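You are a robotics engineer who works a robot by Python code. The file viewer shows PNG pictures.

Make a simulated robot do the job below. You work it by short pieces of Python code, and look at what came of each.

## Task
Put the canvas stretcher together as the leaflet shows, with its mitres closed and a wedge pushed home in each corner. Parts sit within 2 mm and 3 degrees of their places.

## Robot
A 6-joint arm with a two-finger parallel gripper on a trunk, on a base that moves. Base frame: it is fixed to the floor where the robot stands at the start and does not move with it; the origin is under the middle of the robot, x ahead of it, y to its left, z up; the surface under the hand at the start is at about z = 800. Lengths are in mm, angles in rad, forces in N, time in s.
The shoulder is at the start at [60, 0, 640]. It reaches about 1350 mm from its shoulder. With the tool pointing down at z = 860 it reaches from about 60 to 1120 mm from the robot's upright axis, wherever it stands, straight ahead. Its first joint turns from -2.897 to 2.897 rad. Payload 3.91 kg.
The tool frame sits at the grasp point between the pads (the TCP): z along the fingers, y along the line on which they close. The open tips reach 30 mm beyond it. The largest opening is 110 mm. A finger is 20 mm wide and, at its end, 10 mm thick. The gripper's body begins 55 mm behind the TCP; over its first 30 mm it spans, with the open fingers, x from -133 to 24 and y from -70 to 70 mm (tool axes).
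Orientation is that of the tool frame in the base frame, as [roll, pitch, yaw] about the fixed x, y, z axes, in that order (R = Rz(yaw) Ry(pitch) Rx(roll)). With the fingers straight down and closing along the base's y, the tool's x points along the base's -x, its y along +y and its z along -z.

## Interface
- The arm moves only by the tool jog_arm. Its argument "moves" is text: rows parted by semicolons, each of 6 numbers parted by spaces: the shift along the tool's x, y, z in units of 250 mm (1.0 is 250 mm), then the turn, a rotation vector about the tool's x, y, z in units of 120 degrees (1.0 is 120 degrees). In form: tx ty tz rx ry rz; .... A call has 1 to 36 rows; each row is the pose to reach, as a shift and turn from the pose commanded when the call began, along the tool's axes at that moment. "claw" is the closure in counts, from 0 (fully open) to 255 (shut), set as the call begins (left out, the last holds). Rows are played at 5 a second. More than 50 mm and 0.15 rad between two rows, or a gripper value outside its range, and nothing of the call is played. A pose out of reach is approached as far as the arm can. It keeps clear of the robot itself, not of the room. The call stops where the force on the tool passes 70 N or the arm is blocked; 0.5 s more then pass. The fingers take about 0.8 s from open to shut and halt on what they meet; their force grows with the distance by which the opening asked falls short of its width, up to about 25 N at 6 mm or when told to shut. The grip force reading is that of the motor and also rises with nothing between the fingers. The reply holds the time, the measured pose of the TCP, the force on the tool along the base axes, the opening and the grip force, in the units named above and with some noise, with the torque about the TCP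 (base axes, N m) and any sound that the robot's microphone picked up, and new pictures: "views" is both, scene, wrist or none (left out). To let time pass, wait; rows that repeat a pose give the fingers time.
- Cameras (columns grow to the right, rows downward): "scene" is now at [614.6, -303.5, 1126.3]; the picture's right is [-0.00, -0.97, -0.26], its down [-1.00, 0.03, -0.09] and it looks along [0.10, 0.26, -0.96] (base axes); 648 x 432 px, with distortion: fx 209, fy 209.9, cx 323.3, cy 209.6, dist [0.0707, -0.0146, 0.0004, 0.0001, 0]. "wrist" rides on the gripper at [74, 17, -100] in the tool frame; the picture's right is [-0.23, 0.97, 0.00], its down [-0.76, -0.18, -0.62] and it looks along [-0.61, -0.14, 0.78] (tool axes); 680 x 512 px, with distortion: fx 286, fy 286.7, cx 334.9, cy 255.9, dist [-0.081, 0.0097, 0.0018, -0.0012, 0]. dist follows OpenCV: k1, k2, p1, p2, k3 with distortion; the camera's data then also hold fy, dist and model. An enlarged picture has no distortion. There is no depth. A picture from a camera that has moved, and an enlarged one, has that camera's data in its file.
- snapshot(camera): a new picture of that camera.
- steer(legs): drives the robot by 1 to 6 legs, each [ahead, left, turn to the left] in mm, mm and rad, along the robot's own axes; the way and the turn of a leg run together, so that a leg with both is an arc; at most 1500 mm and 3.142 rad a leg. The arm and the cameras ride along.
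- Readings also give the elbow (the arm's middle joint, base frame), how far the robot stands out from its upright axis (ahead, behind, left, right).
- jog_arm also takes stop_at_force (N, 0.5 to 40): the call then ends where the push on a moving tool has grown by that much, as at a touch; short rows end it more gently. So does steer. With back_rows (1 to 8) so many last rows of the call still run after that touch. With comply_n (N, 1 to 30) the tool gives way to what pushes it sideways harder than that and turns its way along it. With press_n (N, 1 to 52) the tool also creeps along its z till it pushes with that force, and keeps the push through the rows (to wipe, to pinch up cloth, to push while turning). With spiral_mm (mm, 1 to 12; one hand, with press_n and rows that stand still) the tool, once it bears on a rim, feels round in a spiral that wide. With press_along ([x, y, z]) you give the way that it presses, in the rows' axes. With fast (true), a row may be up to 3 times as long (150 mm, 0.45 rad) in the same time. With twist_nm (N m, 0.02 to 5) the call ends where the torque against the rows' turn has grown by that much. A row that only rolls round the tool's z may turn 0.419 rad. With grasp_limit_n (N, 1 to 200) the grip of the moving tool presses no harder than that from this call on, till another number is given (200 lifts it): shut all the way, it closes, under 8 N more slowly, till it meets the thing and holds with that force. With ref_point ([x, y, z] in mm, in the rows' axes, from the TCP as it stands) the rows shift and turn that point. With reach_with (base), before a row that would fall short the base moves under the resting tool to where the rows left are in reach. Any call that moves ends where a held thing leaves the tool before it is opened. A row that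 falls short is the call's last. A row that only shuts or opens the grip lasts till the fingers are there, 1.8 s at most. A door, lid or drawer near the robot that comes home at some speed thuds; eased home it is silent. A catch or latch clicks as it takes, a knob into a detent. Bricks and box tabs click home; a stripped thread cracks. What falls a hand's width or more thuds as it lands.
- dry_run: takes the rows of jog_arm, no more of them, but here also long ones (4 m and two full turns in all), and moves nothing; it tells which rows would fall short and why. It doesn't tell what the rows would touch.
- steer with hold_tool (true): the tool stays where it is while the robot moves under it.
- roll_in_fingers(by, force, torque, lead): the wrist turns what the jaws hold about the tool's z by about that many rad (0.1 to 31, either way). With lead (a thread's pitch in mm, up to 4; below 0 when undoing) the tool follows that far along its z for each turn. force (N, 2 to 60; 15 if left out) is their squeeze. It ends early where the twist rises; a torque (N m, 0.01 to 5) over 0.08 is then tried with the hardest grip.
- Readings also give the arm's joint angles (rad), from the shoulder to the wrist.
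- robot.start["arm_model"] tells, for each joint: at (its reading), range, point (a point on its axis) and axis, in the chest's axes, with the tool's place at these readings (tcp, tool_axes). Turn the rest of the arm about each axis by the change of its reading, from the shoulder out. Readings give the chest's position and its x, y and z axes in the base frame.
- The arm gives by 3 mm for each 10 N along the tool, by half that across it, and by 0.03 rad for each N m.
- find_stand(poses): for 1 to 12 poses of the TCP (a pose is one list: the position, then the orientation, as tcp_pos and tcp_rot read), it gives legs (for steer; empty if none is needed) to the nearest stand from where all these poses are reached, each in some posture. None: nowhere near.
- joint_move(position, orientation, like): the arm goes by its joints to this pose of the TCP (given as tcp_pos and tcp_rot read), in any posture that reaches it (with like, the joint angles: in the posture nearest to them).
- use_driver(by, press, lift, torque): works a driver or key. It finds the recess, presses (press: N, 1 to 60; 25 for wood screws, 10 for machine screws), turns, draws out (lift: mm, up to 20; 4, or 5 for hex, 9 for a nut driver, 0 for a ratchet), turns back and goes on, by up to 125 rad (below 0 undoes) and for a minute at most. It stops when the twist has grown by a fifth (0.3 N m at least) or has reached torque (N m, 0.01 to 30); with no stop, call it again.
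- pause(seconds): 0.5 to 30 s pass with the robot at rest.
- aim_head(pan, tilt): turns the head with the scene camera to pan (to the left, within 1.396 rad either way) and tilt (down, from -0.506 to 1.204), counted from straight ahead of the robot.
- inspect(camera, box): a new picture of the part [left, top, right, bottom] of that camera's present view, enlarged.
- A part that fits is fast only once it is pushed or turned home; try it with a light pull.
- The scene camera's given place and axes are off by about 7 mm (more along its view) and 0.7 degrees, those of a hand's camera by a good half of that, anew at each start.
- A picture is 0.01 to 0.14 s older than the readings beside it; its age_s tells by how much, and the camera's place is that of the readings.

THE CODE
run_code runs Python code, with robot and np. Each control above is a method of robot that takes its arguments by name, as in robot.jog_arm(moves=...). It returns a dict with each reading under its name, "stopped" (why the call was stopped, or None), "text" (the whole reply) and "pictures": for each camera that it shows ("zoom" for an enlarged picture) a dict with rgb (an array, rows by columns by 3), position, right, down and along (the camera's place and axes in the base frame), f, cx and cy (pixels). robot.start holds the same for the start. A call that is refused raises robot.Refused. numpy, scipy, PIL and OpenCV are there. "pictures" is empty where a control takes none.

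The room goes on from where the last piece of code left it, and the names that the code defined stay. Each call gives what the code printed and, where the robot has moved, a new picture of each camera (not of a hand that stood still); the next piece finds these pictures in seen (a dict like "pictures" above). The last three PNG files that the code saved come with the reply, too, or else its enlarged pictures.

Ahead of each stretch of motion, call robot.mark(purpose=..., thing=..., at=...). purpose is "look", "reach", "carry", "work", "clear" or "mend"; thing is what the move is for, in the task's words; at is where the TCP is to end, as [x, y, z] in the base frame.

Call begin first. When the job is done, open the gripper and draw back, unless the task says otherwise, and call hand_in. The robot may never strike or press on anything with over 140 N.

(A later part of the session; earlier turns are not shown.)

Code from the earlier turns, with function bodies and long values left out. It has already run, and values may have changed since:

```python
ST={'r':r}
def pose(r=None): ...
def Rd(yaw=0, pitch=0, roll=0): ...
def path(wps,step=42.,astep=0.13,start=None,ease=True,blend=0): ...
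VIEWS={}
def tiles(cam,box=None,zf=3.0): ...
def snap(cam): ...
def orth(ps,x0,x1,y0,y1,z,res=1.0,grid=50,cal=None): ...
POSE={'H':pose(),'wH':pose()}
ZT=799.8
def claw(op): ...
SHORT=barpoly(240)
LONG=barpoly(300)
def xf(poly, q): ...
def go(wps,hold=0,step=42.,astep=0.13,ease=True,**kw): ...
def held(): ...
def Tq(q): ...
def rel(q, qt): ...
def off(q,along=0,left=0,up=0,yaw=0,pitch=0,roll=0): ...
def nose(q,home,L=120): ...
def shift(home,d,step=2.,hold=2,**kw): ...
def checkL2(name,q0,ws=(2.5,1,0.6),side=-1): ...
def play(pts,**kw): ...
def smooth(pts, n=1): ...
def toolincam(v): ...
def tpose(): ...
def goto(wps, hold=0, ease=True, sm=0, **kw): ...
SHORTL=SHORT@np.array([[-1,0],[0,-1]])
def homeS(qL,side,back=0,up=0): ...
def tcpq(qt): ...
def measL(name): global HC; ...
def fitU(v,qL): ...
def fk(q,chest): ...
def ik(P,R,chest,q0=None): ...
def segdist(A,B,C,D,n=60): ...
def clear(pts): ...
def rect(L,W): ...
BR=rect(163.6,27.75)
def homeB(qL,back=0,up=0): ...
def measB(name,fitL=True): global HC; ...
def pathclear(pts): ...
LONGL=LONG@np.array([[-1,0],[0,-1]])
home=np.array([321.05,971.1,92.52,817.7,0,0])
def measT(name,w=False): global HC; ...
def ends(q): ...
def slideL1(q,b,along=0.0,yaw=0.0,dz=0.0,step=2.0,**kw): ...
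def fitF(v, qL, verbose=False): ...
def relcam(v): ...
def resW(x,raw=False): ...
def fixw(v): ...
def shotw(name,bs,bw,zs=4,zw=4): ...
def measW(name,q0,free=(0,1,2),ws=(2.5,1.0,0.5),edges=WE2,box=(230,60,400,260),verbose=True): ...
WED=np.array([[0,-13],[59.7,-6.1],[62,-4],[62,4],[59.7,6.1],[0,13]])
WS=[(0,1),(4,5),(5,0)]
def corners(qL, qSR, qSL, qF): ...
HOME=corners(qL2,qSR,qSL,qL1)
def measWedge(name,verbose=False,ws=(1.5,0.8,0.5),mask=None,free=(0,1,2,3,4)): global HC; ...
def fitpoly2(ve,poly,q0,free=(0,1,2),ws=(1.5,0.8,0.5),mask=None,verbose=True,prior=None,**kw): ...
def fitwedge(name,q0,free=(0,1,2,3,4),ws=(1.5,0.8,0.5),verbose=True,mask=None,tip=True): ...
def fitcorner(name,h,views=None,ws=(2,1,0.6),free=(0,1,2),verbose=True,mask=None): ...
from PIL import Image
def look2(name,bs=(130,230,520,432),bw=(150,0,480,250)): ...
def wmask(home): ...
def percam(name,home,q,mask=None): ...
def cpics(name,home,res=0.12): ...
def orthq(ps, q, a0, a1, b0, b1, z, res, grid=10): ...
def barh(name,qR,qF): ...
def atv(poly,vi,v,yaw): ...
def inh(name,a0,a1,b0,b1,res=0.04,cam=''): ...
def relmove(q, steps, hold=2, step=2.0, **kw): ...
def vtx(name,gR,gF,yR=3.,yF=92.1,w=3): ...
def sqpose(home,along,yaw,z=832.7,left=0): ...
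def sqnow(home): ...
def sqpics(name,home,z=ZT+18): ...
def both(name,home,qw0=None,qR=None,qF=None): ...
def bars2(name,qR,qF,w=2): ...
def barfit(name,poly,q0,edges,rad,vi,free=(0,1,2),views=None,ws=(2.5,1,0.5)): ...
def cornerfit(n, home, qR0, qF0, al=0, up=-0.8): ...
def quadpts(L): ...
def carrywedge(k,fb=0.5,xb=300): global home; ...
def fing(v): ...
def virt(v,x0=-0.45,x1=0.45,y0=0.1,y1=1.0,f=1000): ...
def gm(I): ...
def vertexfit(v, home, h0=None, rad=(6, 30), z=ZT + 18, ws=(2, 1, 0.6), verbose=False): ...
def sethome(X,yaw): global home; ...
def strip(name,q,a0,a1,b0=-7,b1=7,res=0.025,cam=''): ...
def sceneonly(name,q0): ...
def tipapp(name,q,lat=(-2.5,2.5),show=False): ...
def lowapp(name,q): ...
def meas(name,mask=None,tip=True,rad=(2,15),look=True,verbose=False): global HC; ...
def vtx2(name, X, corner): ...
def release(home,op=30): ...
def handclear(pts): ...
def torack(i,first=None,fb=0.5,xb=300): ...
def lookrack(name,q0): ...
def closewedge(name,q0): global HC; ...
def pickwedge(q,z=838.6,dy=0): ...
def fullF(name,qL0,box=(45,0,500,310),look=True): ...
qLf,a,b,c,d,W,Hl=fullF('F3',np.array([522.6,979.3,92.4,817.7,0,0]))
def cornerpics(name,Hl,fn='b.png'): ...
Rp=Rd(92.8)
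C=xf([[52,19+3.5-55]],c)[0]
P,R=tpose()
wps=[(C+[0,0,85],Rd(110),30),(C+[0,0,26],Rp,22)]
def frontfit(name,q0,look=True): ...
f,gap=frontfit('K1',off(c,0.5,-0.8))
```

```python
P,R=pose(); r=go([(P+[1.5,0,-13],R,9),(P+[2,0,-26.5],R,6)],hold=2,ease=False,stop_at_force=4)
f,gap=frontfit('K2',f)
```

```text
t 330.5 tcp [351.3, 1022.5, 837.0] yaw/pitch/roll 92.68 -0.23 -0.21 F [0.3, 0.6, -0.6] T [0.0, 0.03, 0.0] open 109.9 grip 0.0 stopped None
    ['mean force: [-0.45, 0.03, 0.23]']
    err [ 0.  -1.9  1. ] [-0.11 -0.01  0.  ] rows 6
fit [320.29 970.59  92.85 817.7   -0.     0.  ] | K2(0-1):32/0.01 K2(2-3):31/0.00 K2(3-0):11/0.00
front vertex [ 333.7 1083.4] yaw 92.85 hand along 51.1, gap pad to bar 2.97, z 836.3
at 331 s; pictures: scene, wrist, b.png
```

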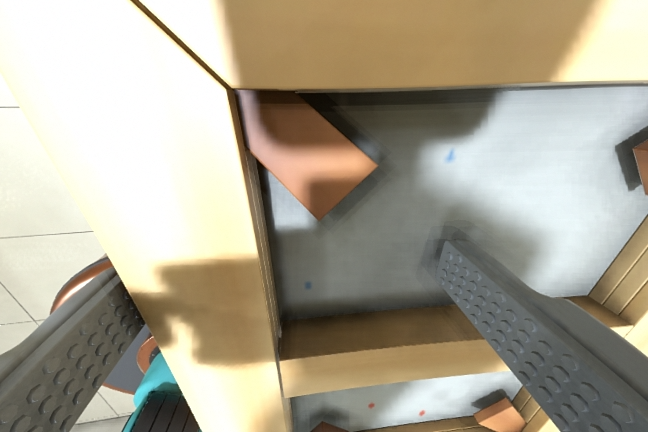

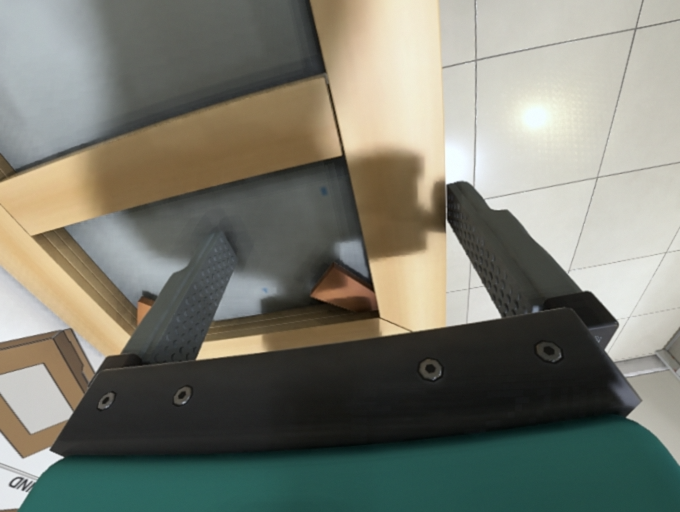

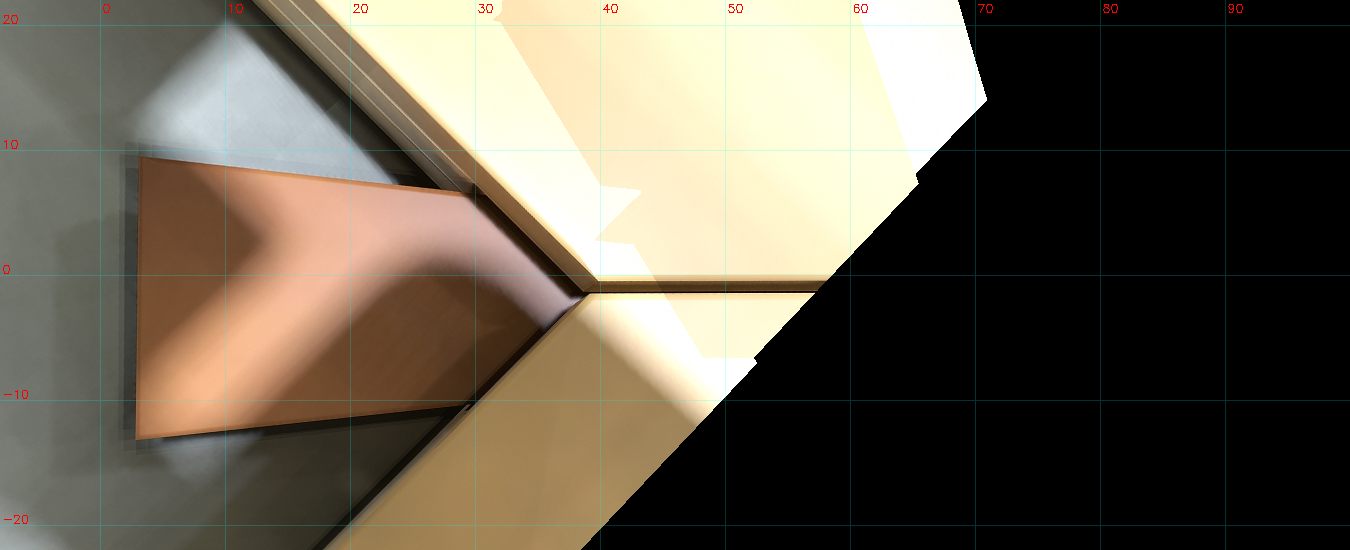

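```python
robot.mark(purpose='work',thing='press the front long bar home',at=list(tpose()[0].round(1)))
P,R=pose(); r=play([(P,R)]*2,claw=claw(102.2),grasp_limit_n=4)
f,gap=frontfit('K3',off(f,0,-0.6))
def jointpics(name):
    VIEWS['w'+name]=[snap('wrist')]+tiles('wrist',[290,50,460,345],6); fixw(name)
    Image.fromarray(np.hstack([orthq(VIEWS['w'+name],d,-94,-70,-22,22,ZT+18,0.06,5),orthq(VIEWS['w'+name],Hl['FL'],25,69,-22,22,ZT+18,0.06,5)])).save('a.png')
jointpics('K3')
```

```text
t 331.3 tcp [351.1, 1024.4, 836.1] yaw/pitch/roll 92.68 -0.23 -0.09 F [0.6, -0.4, 0.5] T [-0.01, 0.0, 0.03] open 103.9 grip 0.1 stopped None
    ['mean force: [-0.44, 0.07, -0.26]']
    err [-0.2  1.9 -0.9] [-0.01  0.11 -0.  ] rows 2
fit [320.17 970.74  92.74 817.7   -0.     0.  ] | K3(0-1):33/-0.02 K3(2-3):31/-0.00 K3(3-0):12/-0.00
front vertex [ 333.8  1083.52] yaw 92.74 hand along 51.7, gap pad to bar 0.16, z 836.5
at 331 s; pictures: scene, wrist, b.png, a.png
```

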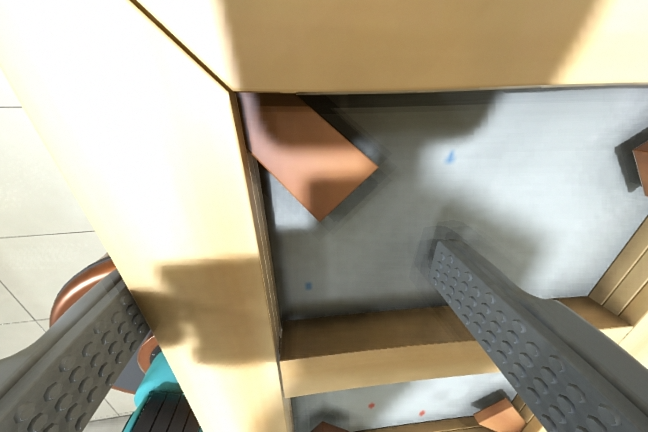

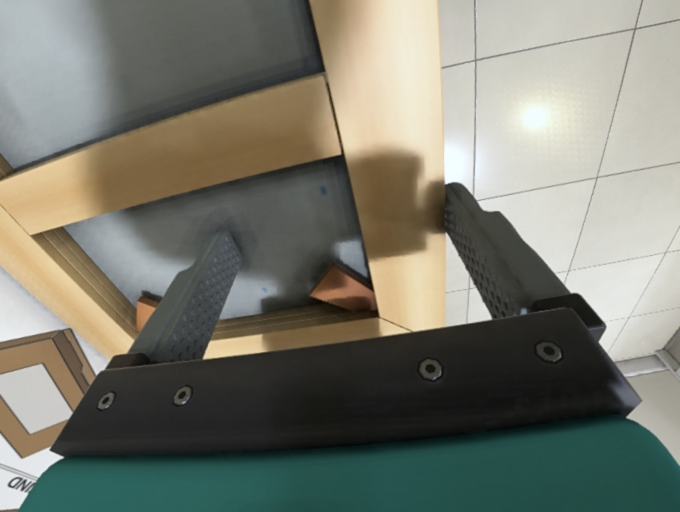

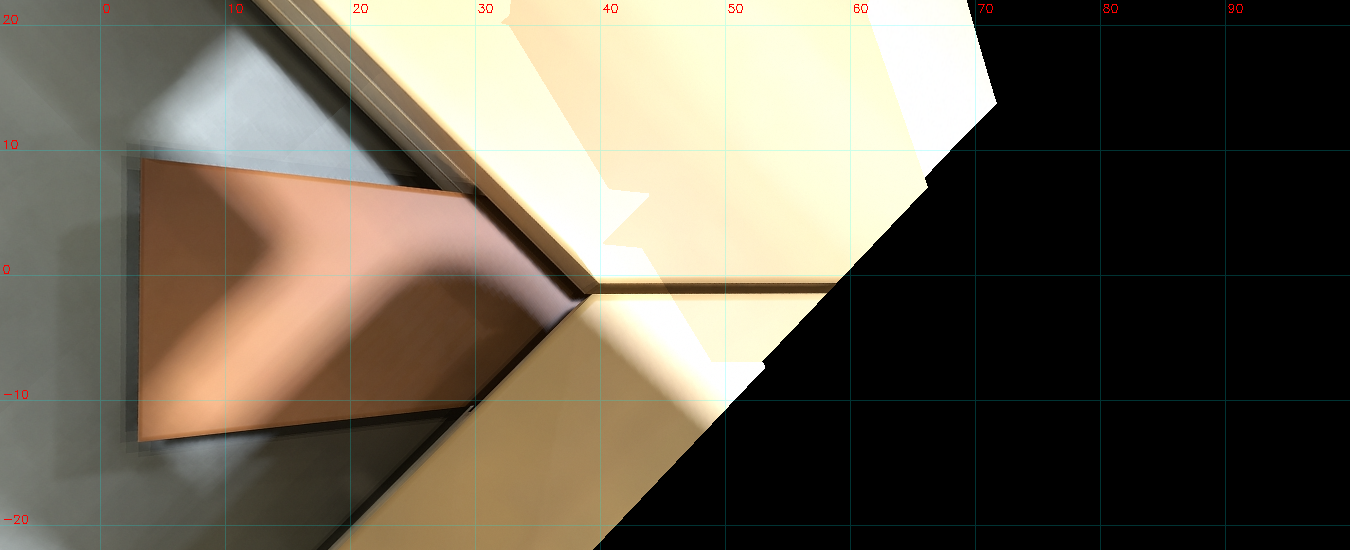

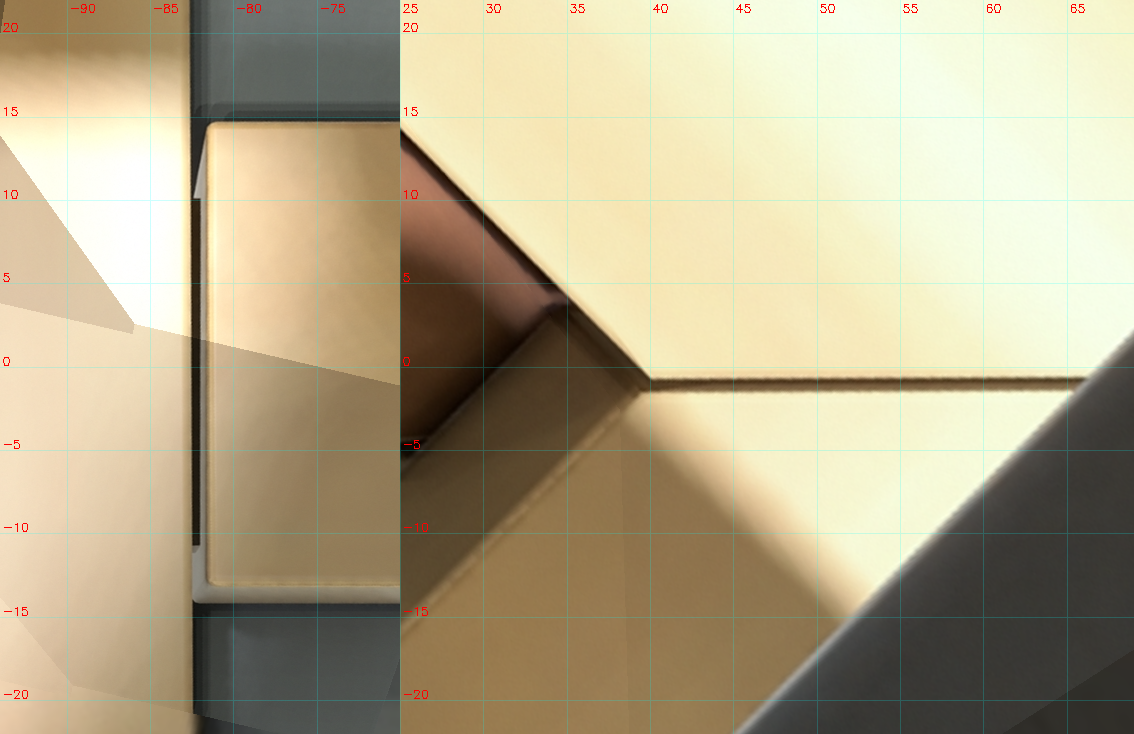

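```python
P,R=pose(); r=play([(P,R)]*3,claw=claw(100.9))
f,gap=frontfit('K4',off(f,0,-0.6)); jointpics('K4')
```

```text
t 332.7 tcp [350.8, 1024.0, 836.3] yaw/pitch/roll 92.62 -0.29 0.03 F [0.9, -0.3, 0.3] T [0.0, -0.01, 0.01] open 100.9 grip 0.1 stopped None
    ['mean force: [-0.35, 0.05, 0.05]']
    err [-0.3 -0.4  0.2] [-0.06  0.12 -0.06] rows 3
fit [321.67 970.82  92.5  817.7   -0.     0.  ] | K4(0-1):35/0.03 K4(2-3):31/0.01 K4(3-0):11/-0.00
front vertex [ 335.77 1083.54] yaw 92.50 hand along 51.3, gap pad to bar 0.61, z 836.7
at 333 s; pictures: scene, wrist, b.png, a.png
```

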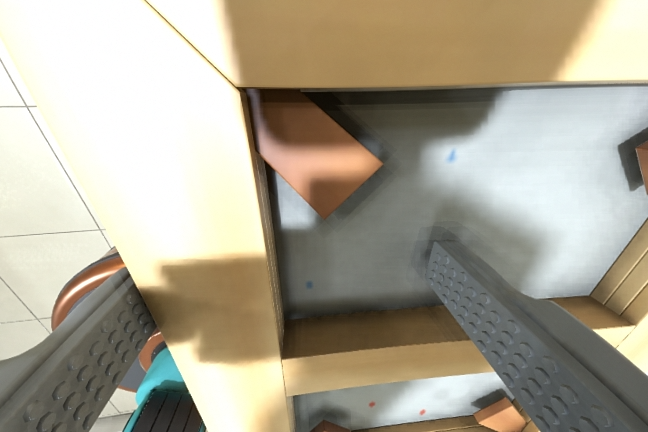

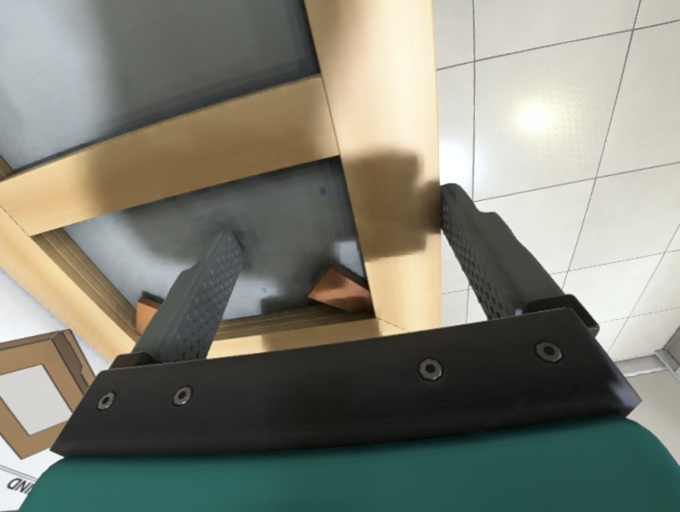

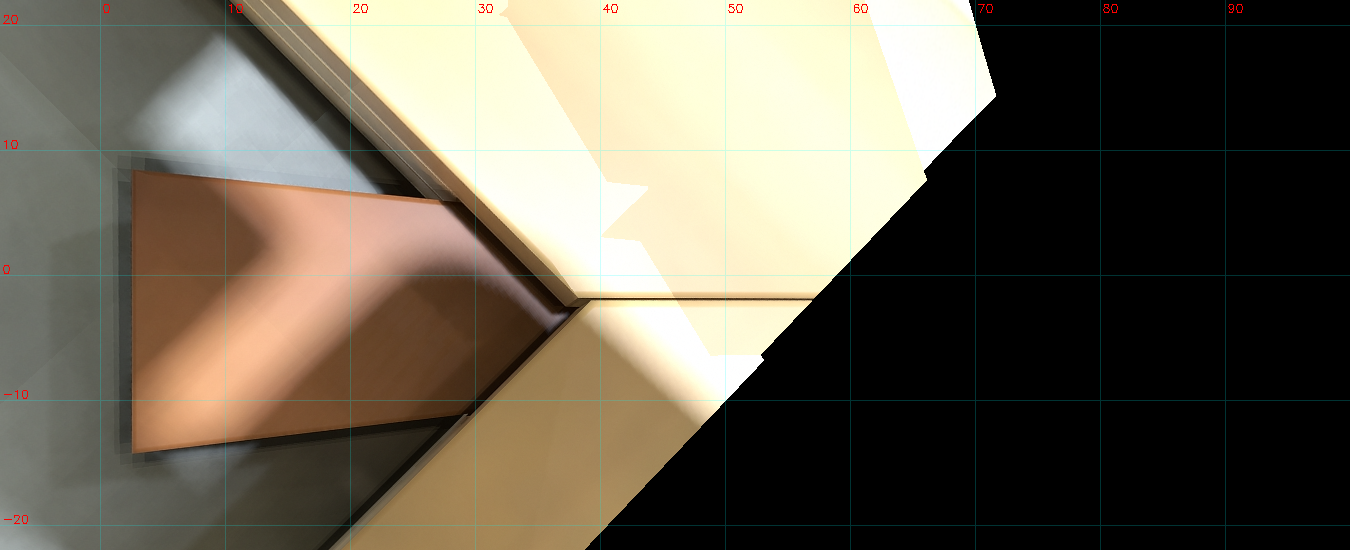

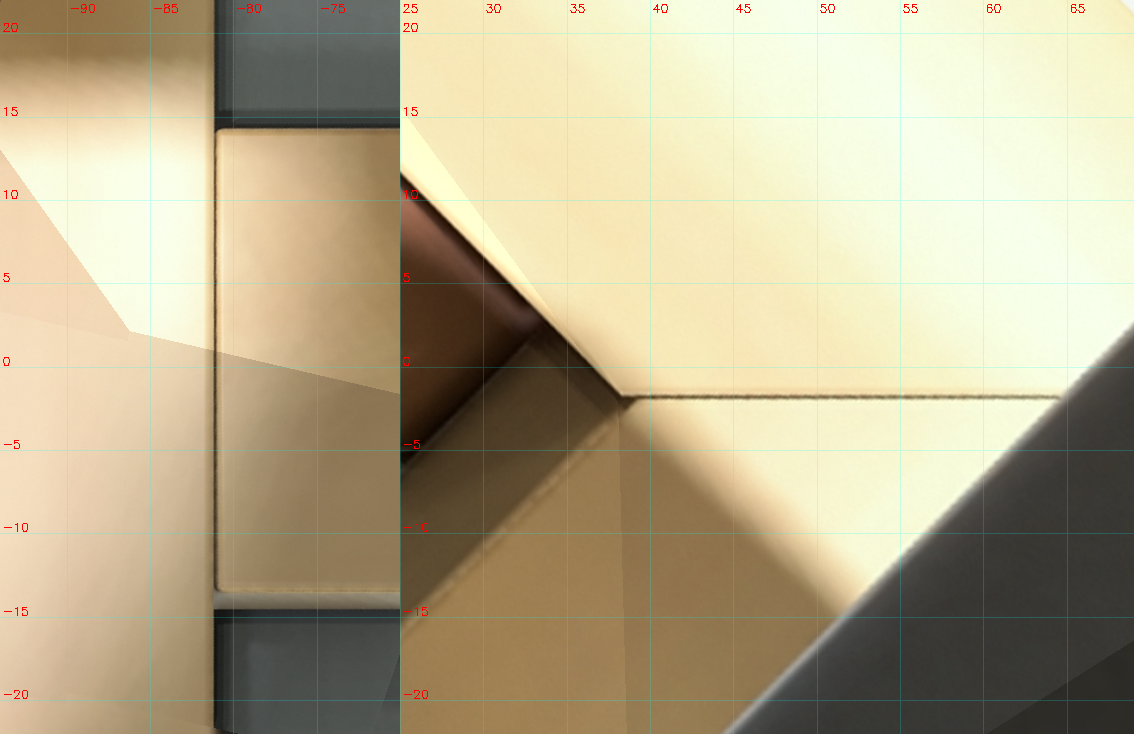

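```python
P,R=tpose(); robot.mark(purpose='clear',thing='finished stretcher',at=[405,975,985])
wps=[(P+[-1,0,3],R,2),(P+[-1,0,30],R,16),(P+[15,-10,85],Rd(115),35),((405,975,985),Rd(182),40)]
handclear(path(wps,start=(P,R)))
r=goto(wps,sm=0,hold=1,claw=0,grasp_limit_n=200)
qLf,a,b,c,d,W,Hl=fullF('F4',qLf)
cornerpics('F4',Hl)
Image.fromarray(orth(VIEWS['F4'],280,560,805,1145,ZT+18,0.27,20)).save('a.png')
```

```text
hand clearance leaflet 1, 2, label [ 251.  146. 1091.] at rows [12  0 10]
t 336.8 tcp [405.4, 973.6, 985.1] yaw/pitch/roll -178.05 0.17 -0.26 F [0.0, 1.1, 0.2] T [-0.01, 0.02, 0.0] open 110.1 grip 0.0 stopped None
    true [406.7  973.8  984.97] err [ 1.7  -1.2  -0.03] [ 0.46  0.17 -0.08] rows 18
fit [522.88 979.87  92.65 817.7    0.     0.  ] | F4(0-1):120/-0.09 F4(2-3):89/-0.07
fit [523.02 980.06  92.65 817.7    0.     0.  ] | F4(0-1):119/0.02 F4(2-3):89/-0.19 F4(1-2):21/0.13 F4(3-0):21/0.13
fit [428.19 844.14   2.51 817.7    0.     0.  ] | F4(0-1):95/-0.09 F4(2-3):65/-0.10
fit [428.47 844.1    2.5  817.7    0.     0.  ] | F4(0-1):96/-0.06 F4(2-3):65/-0.15 F4(1-2):21/0.37 F4(3-0):14/0.05
fit [ 416.07 1106.57    2.7   817.7     0.      0.  ] | F4(0-1):96/-0.03 F4(2-3):65/-0.03
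fit [ 415.83 1106.67    2.7   817.7     0.      0.  ] | F4(0-1):96/0.05 F4(2-3):65/-0.12 F4(1-2):21/0.13 F4(3-0):21/0.11
fit [321.59 970.72  92.55 817.7   -0.     0.  ] | F4(0-1):103/-0.01 F4(2-3):89/0.00
fit [321.62 970.41  92.55 817.7   -0.     0.  ] | F4(0-1):101/-0.02 F4(2-3):89/0.02 F4(1-2):21/-0.01 F4(3-0):21/-0.03
fit [422.13 975.18   2.61 817.7    0.     0.  ] | F4(0-1):65/-0.04 F4(2-3):65/-0.08
fit [422.38 975.19   2.61 817.7    0.     0.  ] | F4(0-1):65/-0.04 F4(2-3):65/-0.08 F4(1-2):11/-0.01 F4(3-0):9/-0.11
base [523.02 980.06  92.65 817.7    0.     0.  ] 
right [ 0.27 -0.44  0.   -0.15 -0.    0.  ] 
left [-0.22  0.43  0.    0.05 -0.    0.  ] 
front [-0.32 -0.37  0.   -0.1  -0.    0.  ] 
brace [ 0.24 -0.21  0.   -0.04 -0.    0.  ]
FL vs ideal [-0.   -0.15  0.29] vs own corner [0.14 0.46 0.34]
FR vs ideal [ 0.34  0.11 -0.4 ] vs own corner [ 0.31 -0.2  -0.35]
BL vs ideal [-0.33  0.4  -0.31] vs own corner [-0.68  0.01 -0.26]
BR vs ideal [ 0.12 -0.22  0.11] vs own corner [-0.34  0.2   0.16]
at 337 s; pictures: scene, wrist, b.png, a.png
```

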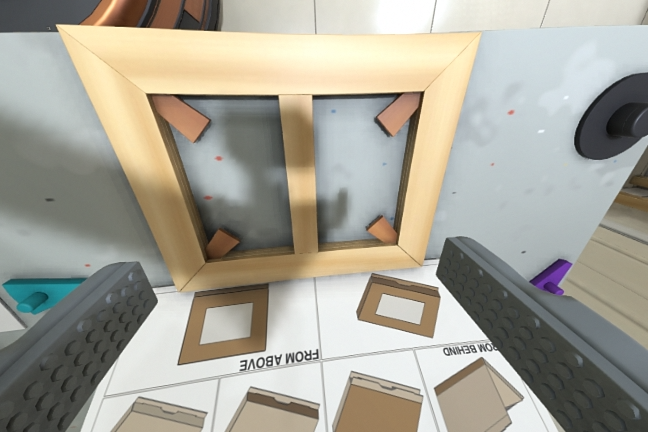

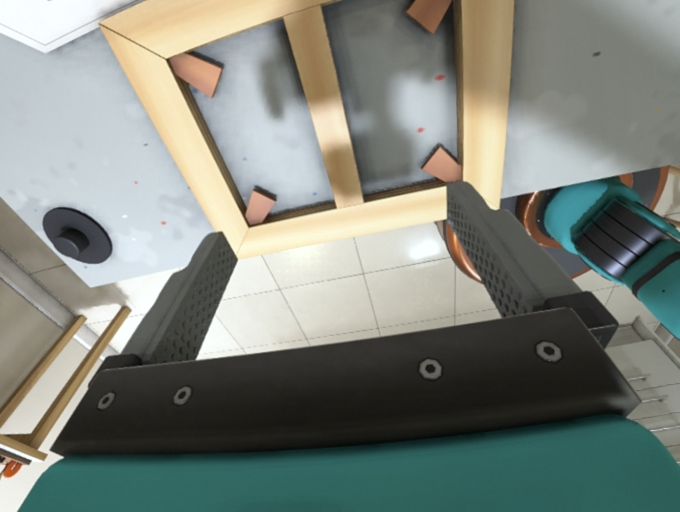

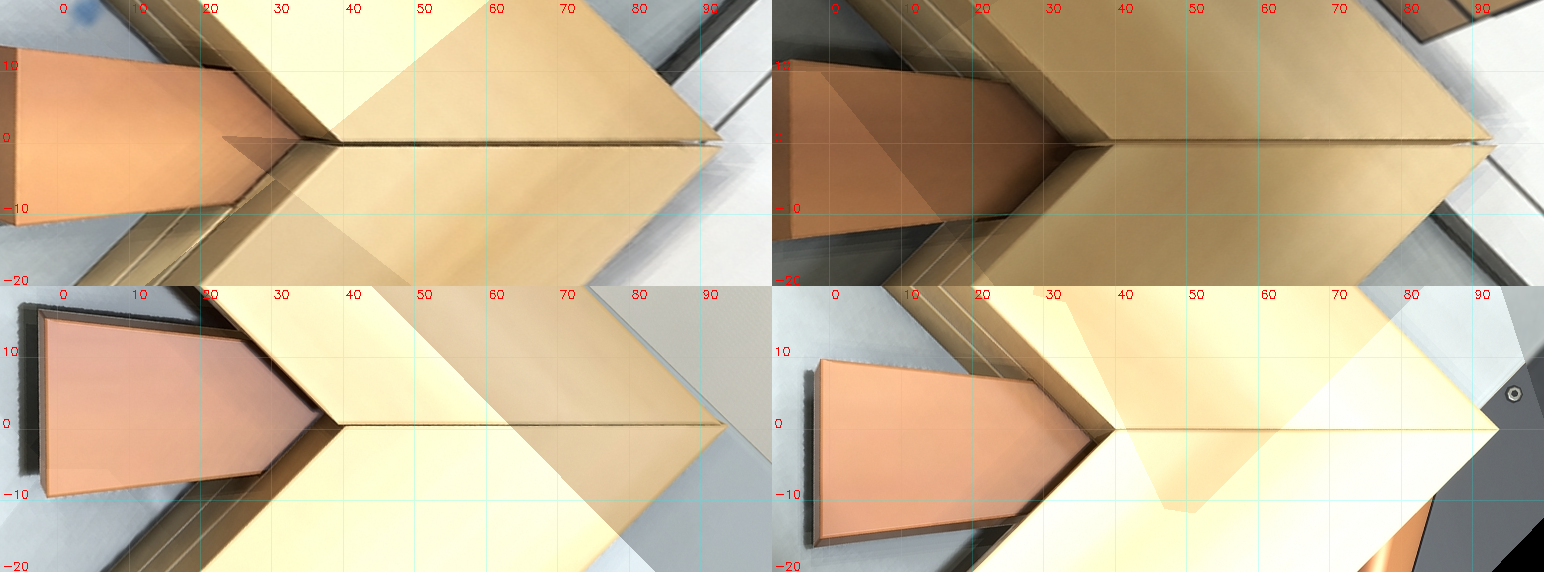

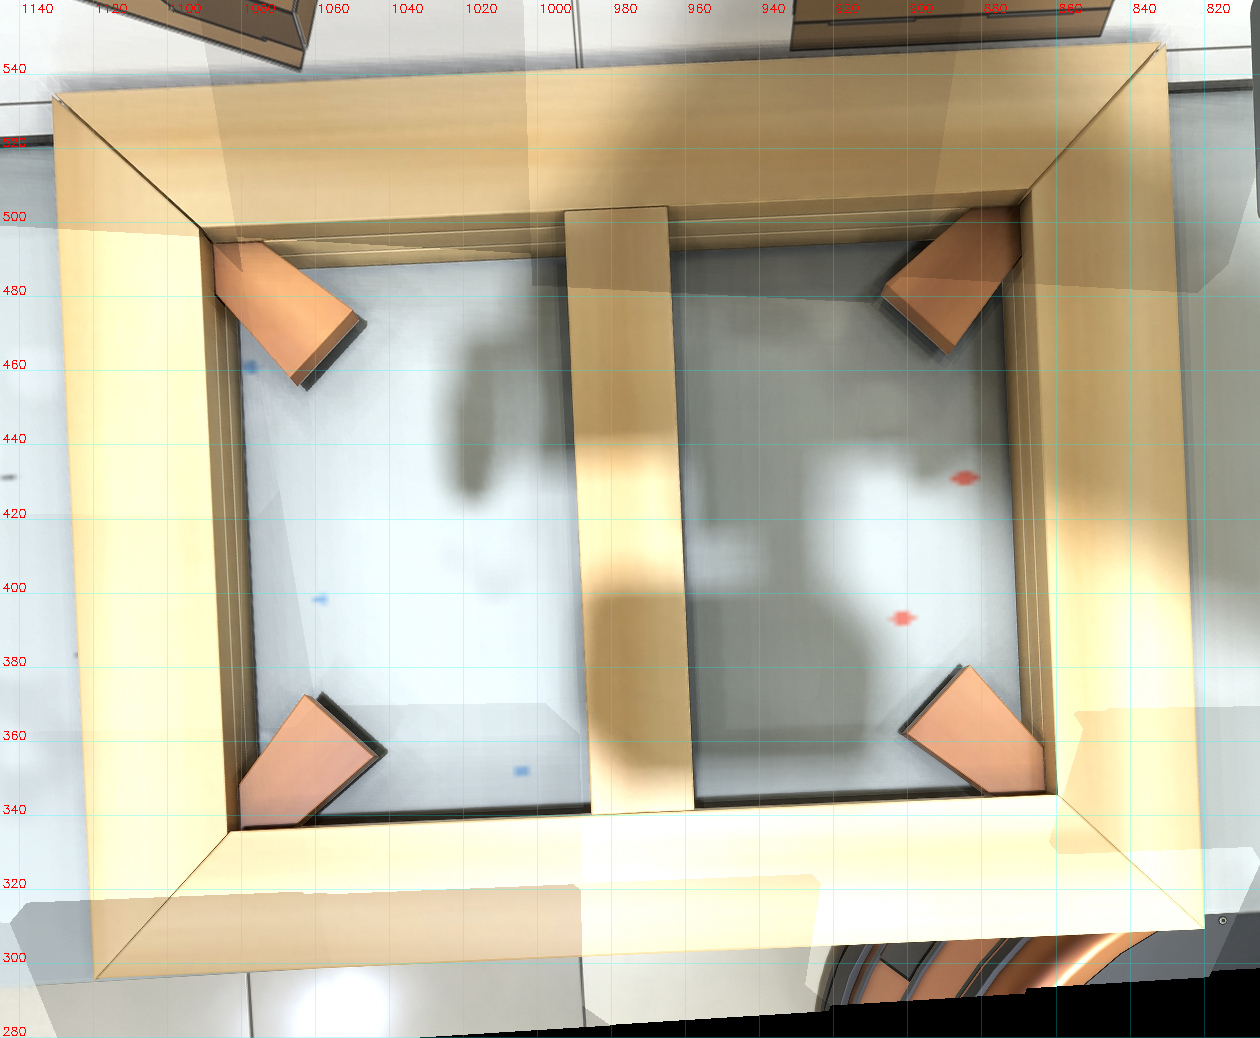

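```python
VIEWS['wF4']=[snap('wrist')]+tiles('wrist',[140,0,480,250],6); fixw('F4')
for k in W:
    q0=W[k]; m=lambda v_,P:(Tq(q0)[1].T@(P-Tq(q0)[0]))[0]<22
    # tie the wrist camera to the head camera on this corner's top edges, then triangulate the butt
    fixw('F4'); hs=vertexfit('F4',Hl[k],rad=(16,45),ws=(1.5,0.8)); hw=vertexfit('wF4',Hl[k],rad=(16,45),ws=(3,1.5,0.8))
    for p in VIEWS['wF4']: p['position']=p['position']+np.r_[hs[:2]-hw[:2],0]
    try:
        q=fitpoly2({'F4':WS,'wF4':WS},WED,q0,free=(0,1,2,3),ws=(1.5,0.8,0.5),step=1.2,trim=1.5,thr=2.5,mask=m,verbose=False); e=rel(q,Hl[k])
        print(k,'along, left, up',e[:3],'yaw',e[3],'tilt at most %.1f deg'%np.degrees((0.4-e[2])/59))
    except Exception as ex: print(k,ex)
Image.fromarray(VIEWS['F4'][0]['rgb']).resize((1296,864)).save('s.png')
```

```text
FL along, left, up [ 0.08  0.47 -0.79] yaw 0.51 tilt at most 1.2 deg
FR along, left, up [ 0.37 -0.14 -0.89] yaw -0.23 tilt at most 1.3 deg
BL along, left, up [-0.53 -0.05 -0.94] yaw -0.2 tilt at most 1.3 deg
Traceback (most recent call last):
  File "code167", line 5, in <module>
    fixw('F4'); hs=vertexfit('F4',Hl[k],rad=(16,45),ws=(1.5,0.8)); hw=vertexfit('wF4',Hl[k],rad=(16,45),ws=(3,1.5,0.8))
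                                                                      ~~~~~~~~~^^^^^^^^^^^^^^^^^^^^^^^^^^^^^^^^^^^^^^^^
  File "code130", line 5, in vertexfit
    f=fitpoly2({v:[(0,1),(1,2)]},CORN,h2,free=(0,1),ws=ws,step=1.0,trim=1.5,thr=3,verbose=verbose,mask=lambda v_,P:rad[0]<np.linalg.norm((P-c)[:2])<rad[1]); f[3]=home[3]; return f
  File "code94", line 13, in fitpoly2
    so=least_squares(res,q[free],loss='soft_l1',f_scale=1.5); q[free]=so.x
  File "code94", line 11, in res
    qq=q.copy(); qq[free]=x; V=xf(poly,qq); A=V[I[:,0]]; t=V[I[:,1]]-A; c=np.cross(t,D); c/=np.linalg.norm(c,axis=1,keepdims=True)
                                                ~^^^^^
IndexError: too many indices for array: array is 1-dimensional, but 2 were indexed
at 337 s; pictures: 2089_zoom.png, 2090_zoom.png, 2091_zoom.png
```

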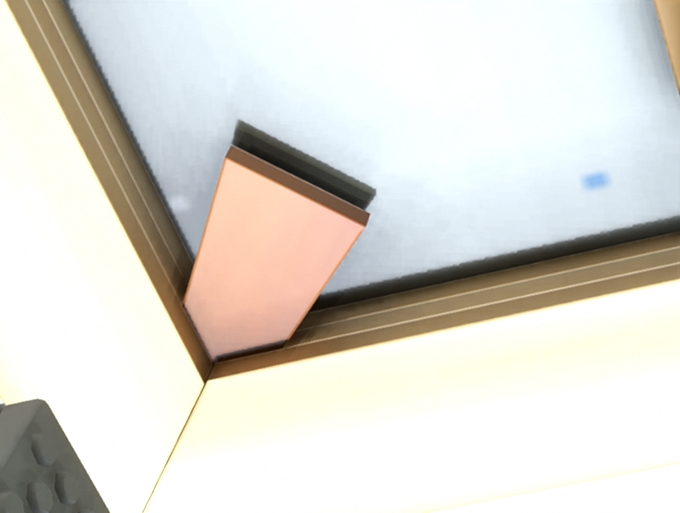

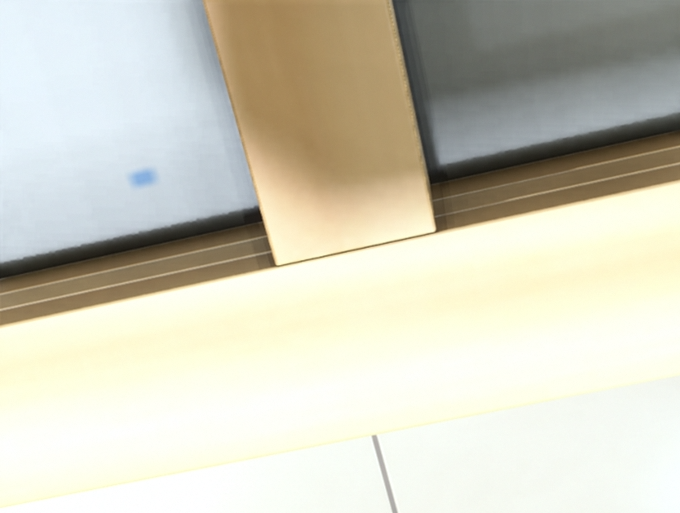

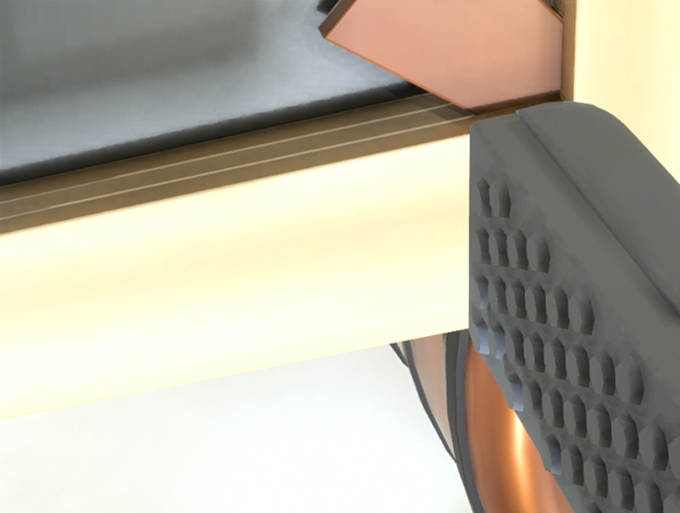

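```python
h=HOME['BR']; fixw('v2j'); hs=vertexfit('v2j',h,rad=(2,20),ws=(1.5,0.8)); hw=vertexfit('wv2j',h,rad=(3,40),ws=(2,1,0.6))
for p in VIEWS['wv2j']: p['position']=p['position']+np.r_[hs[:2]-hw[:2],0]
q0=off(hs,0.3,0.5,-0.8,0,0.8); m=lambda v_,P:(Tq(q0)[1].T@(P-Tq(q0)[0]))[0]<22
q=fitpoly2({'v2j':WS,'wv2j':WS},WED,q0,free=(0,1,2,3),ws=(1.5,0.8,0.5),step=1.2,trim=1.5,thr=2.5,mask=m); e=rel(q,hs); print(e,'tilt at most %.1f deg'%np.degrees((0.4-e[2])/59))
Image.fromarray(VIEWS['F4'][0]['rgb']).resize((1296,864)).save('s.png')
```

```text
fit [479.76 894.59 -42.93 810.25   0.8    0.  ] | v2j(0-1):18/-0.08 v2j(4-5):18/-0.03 v2j(5-0):21/-0.04 wv2j(0-1):18/0.18 wv2j(4-5):18/0.07 wv2j(5-0):21/0.04
[ 0.29  0.95 -0.93 -0.33  0.8   0.  ] tilt at most 1.3 deg
at 337 s; pictures: s.png
```

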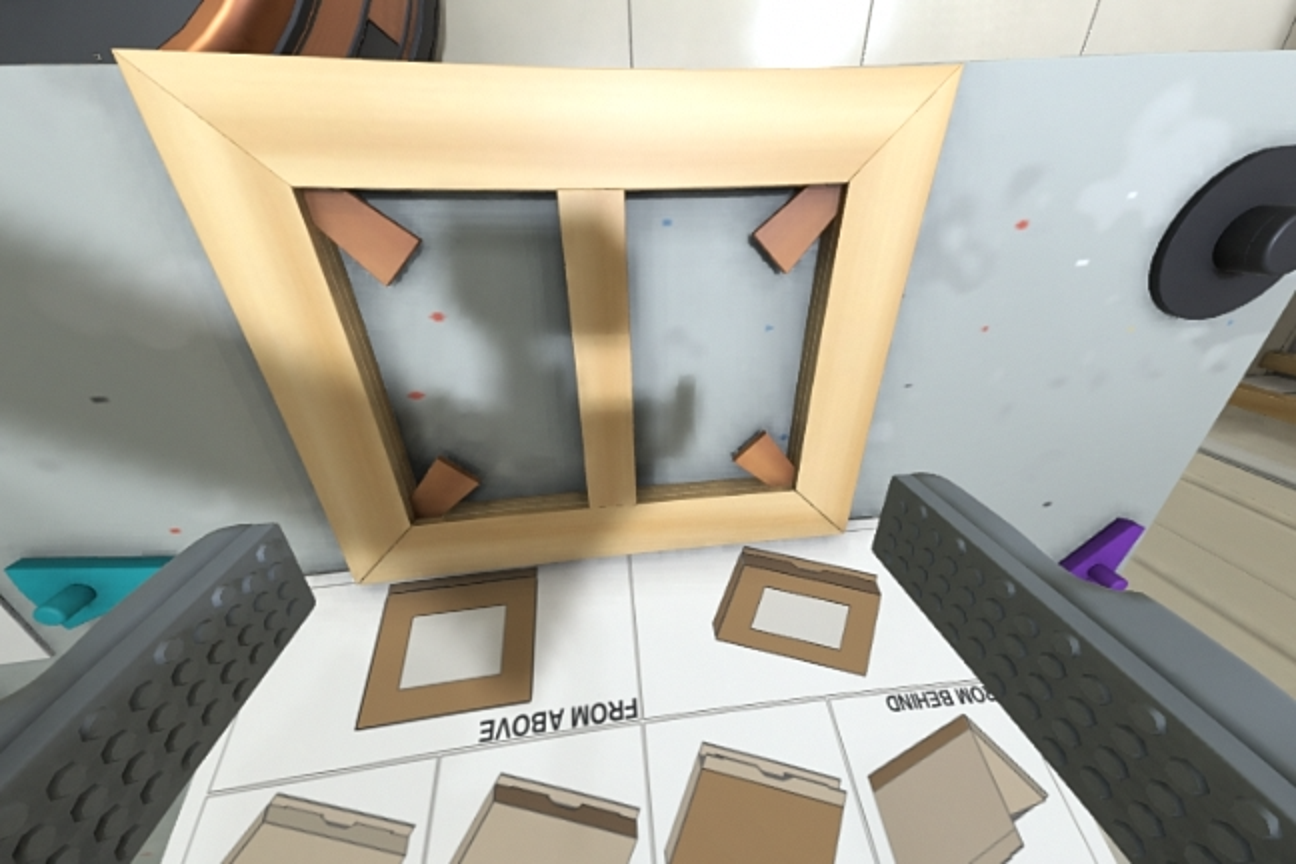

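Request:
hand_in()

```text
Handed in.
```

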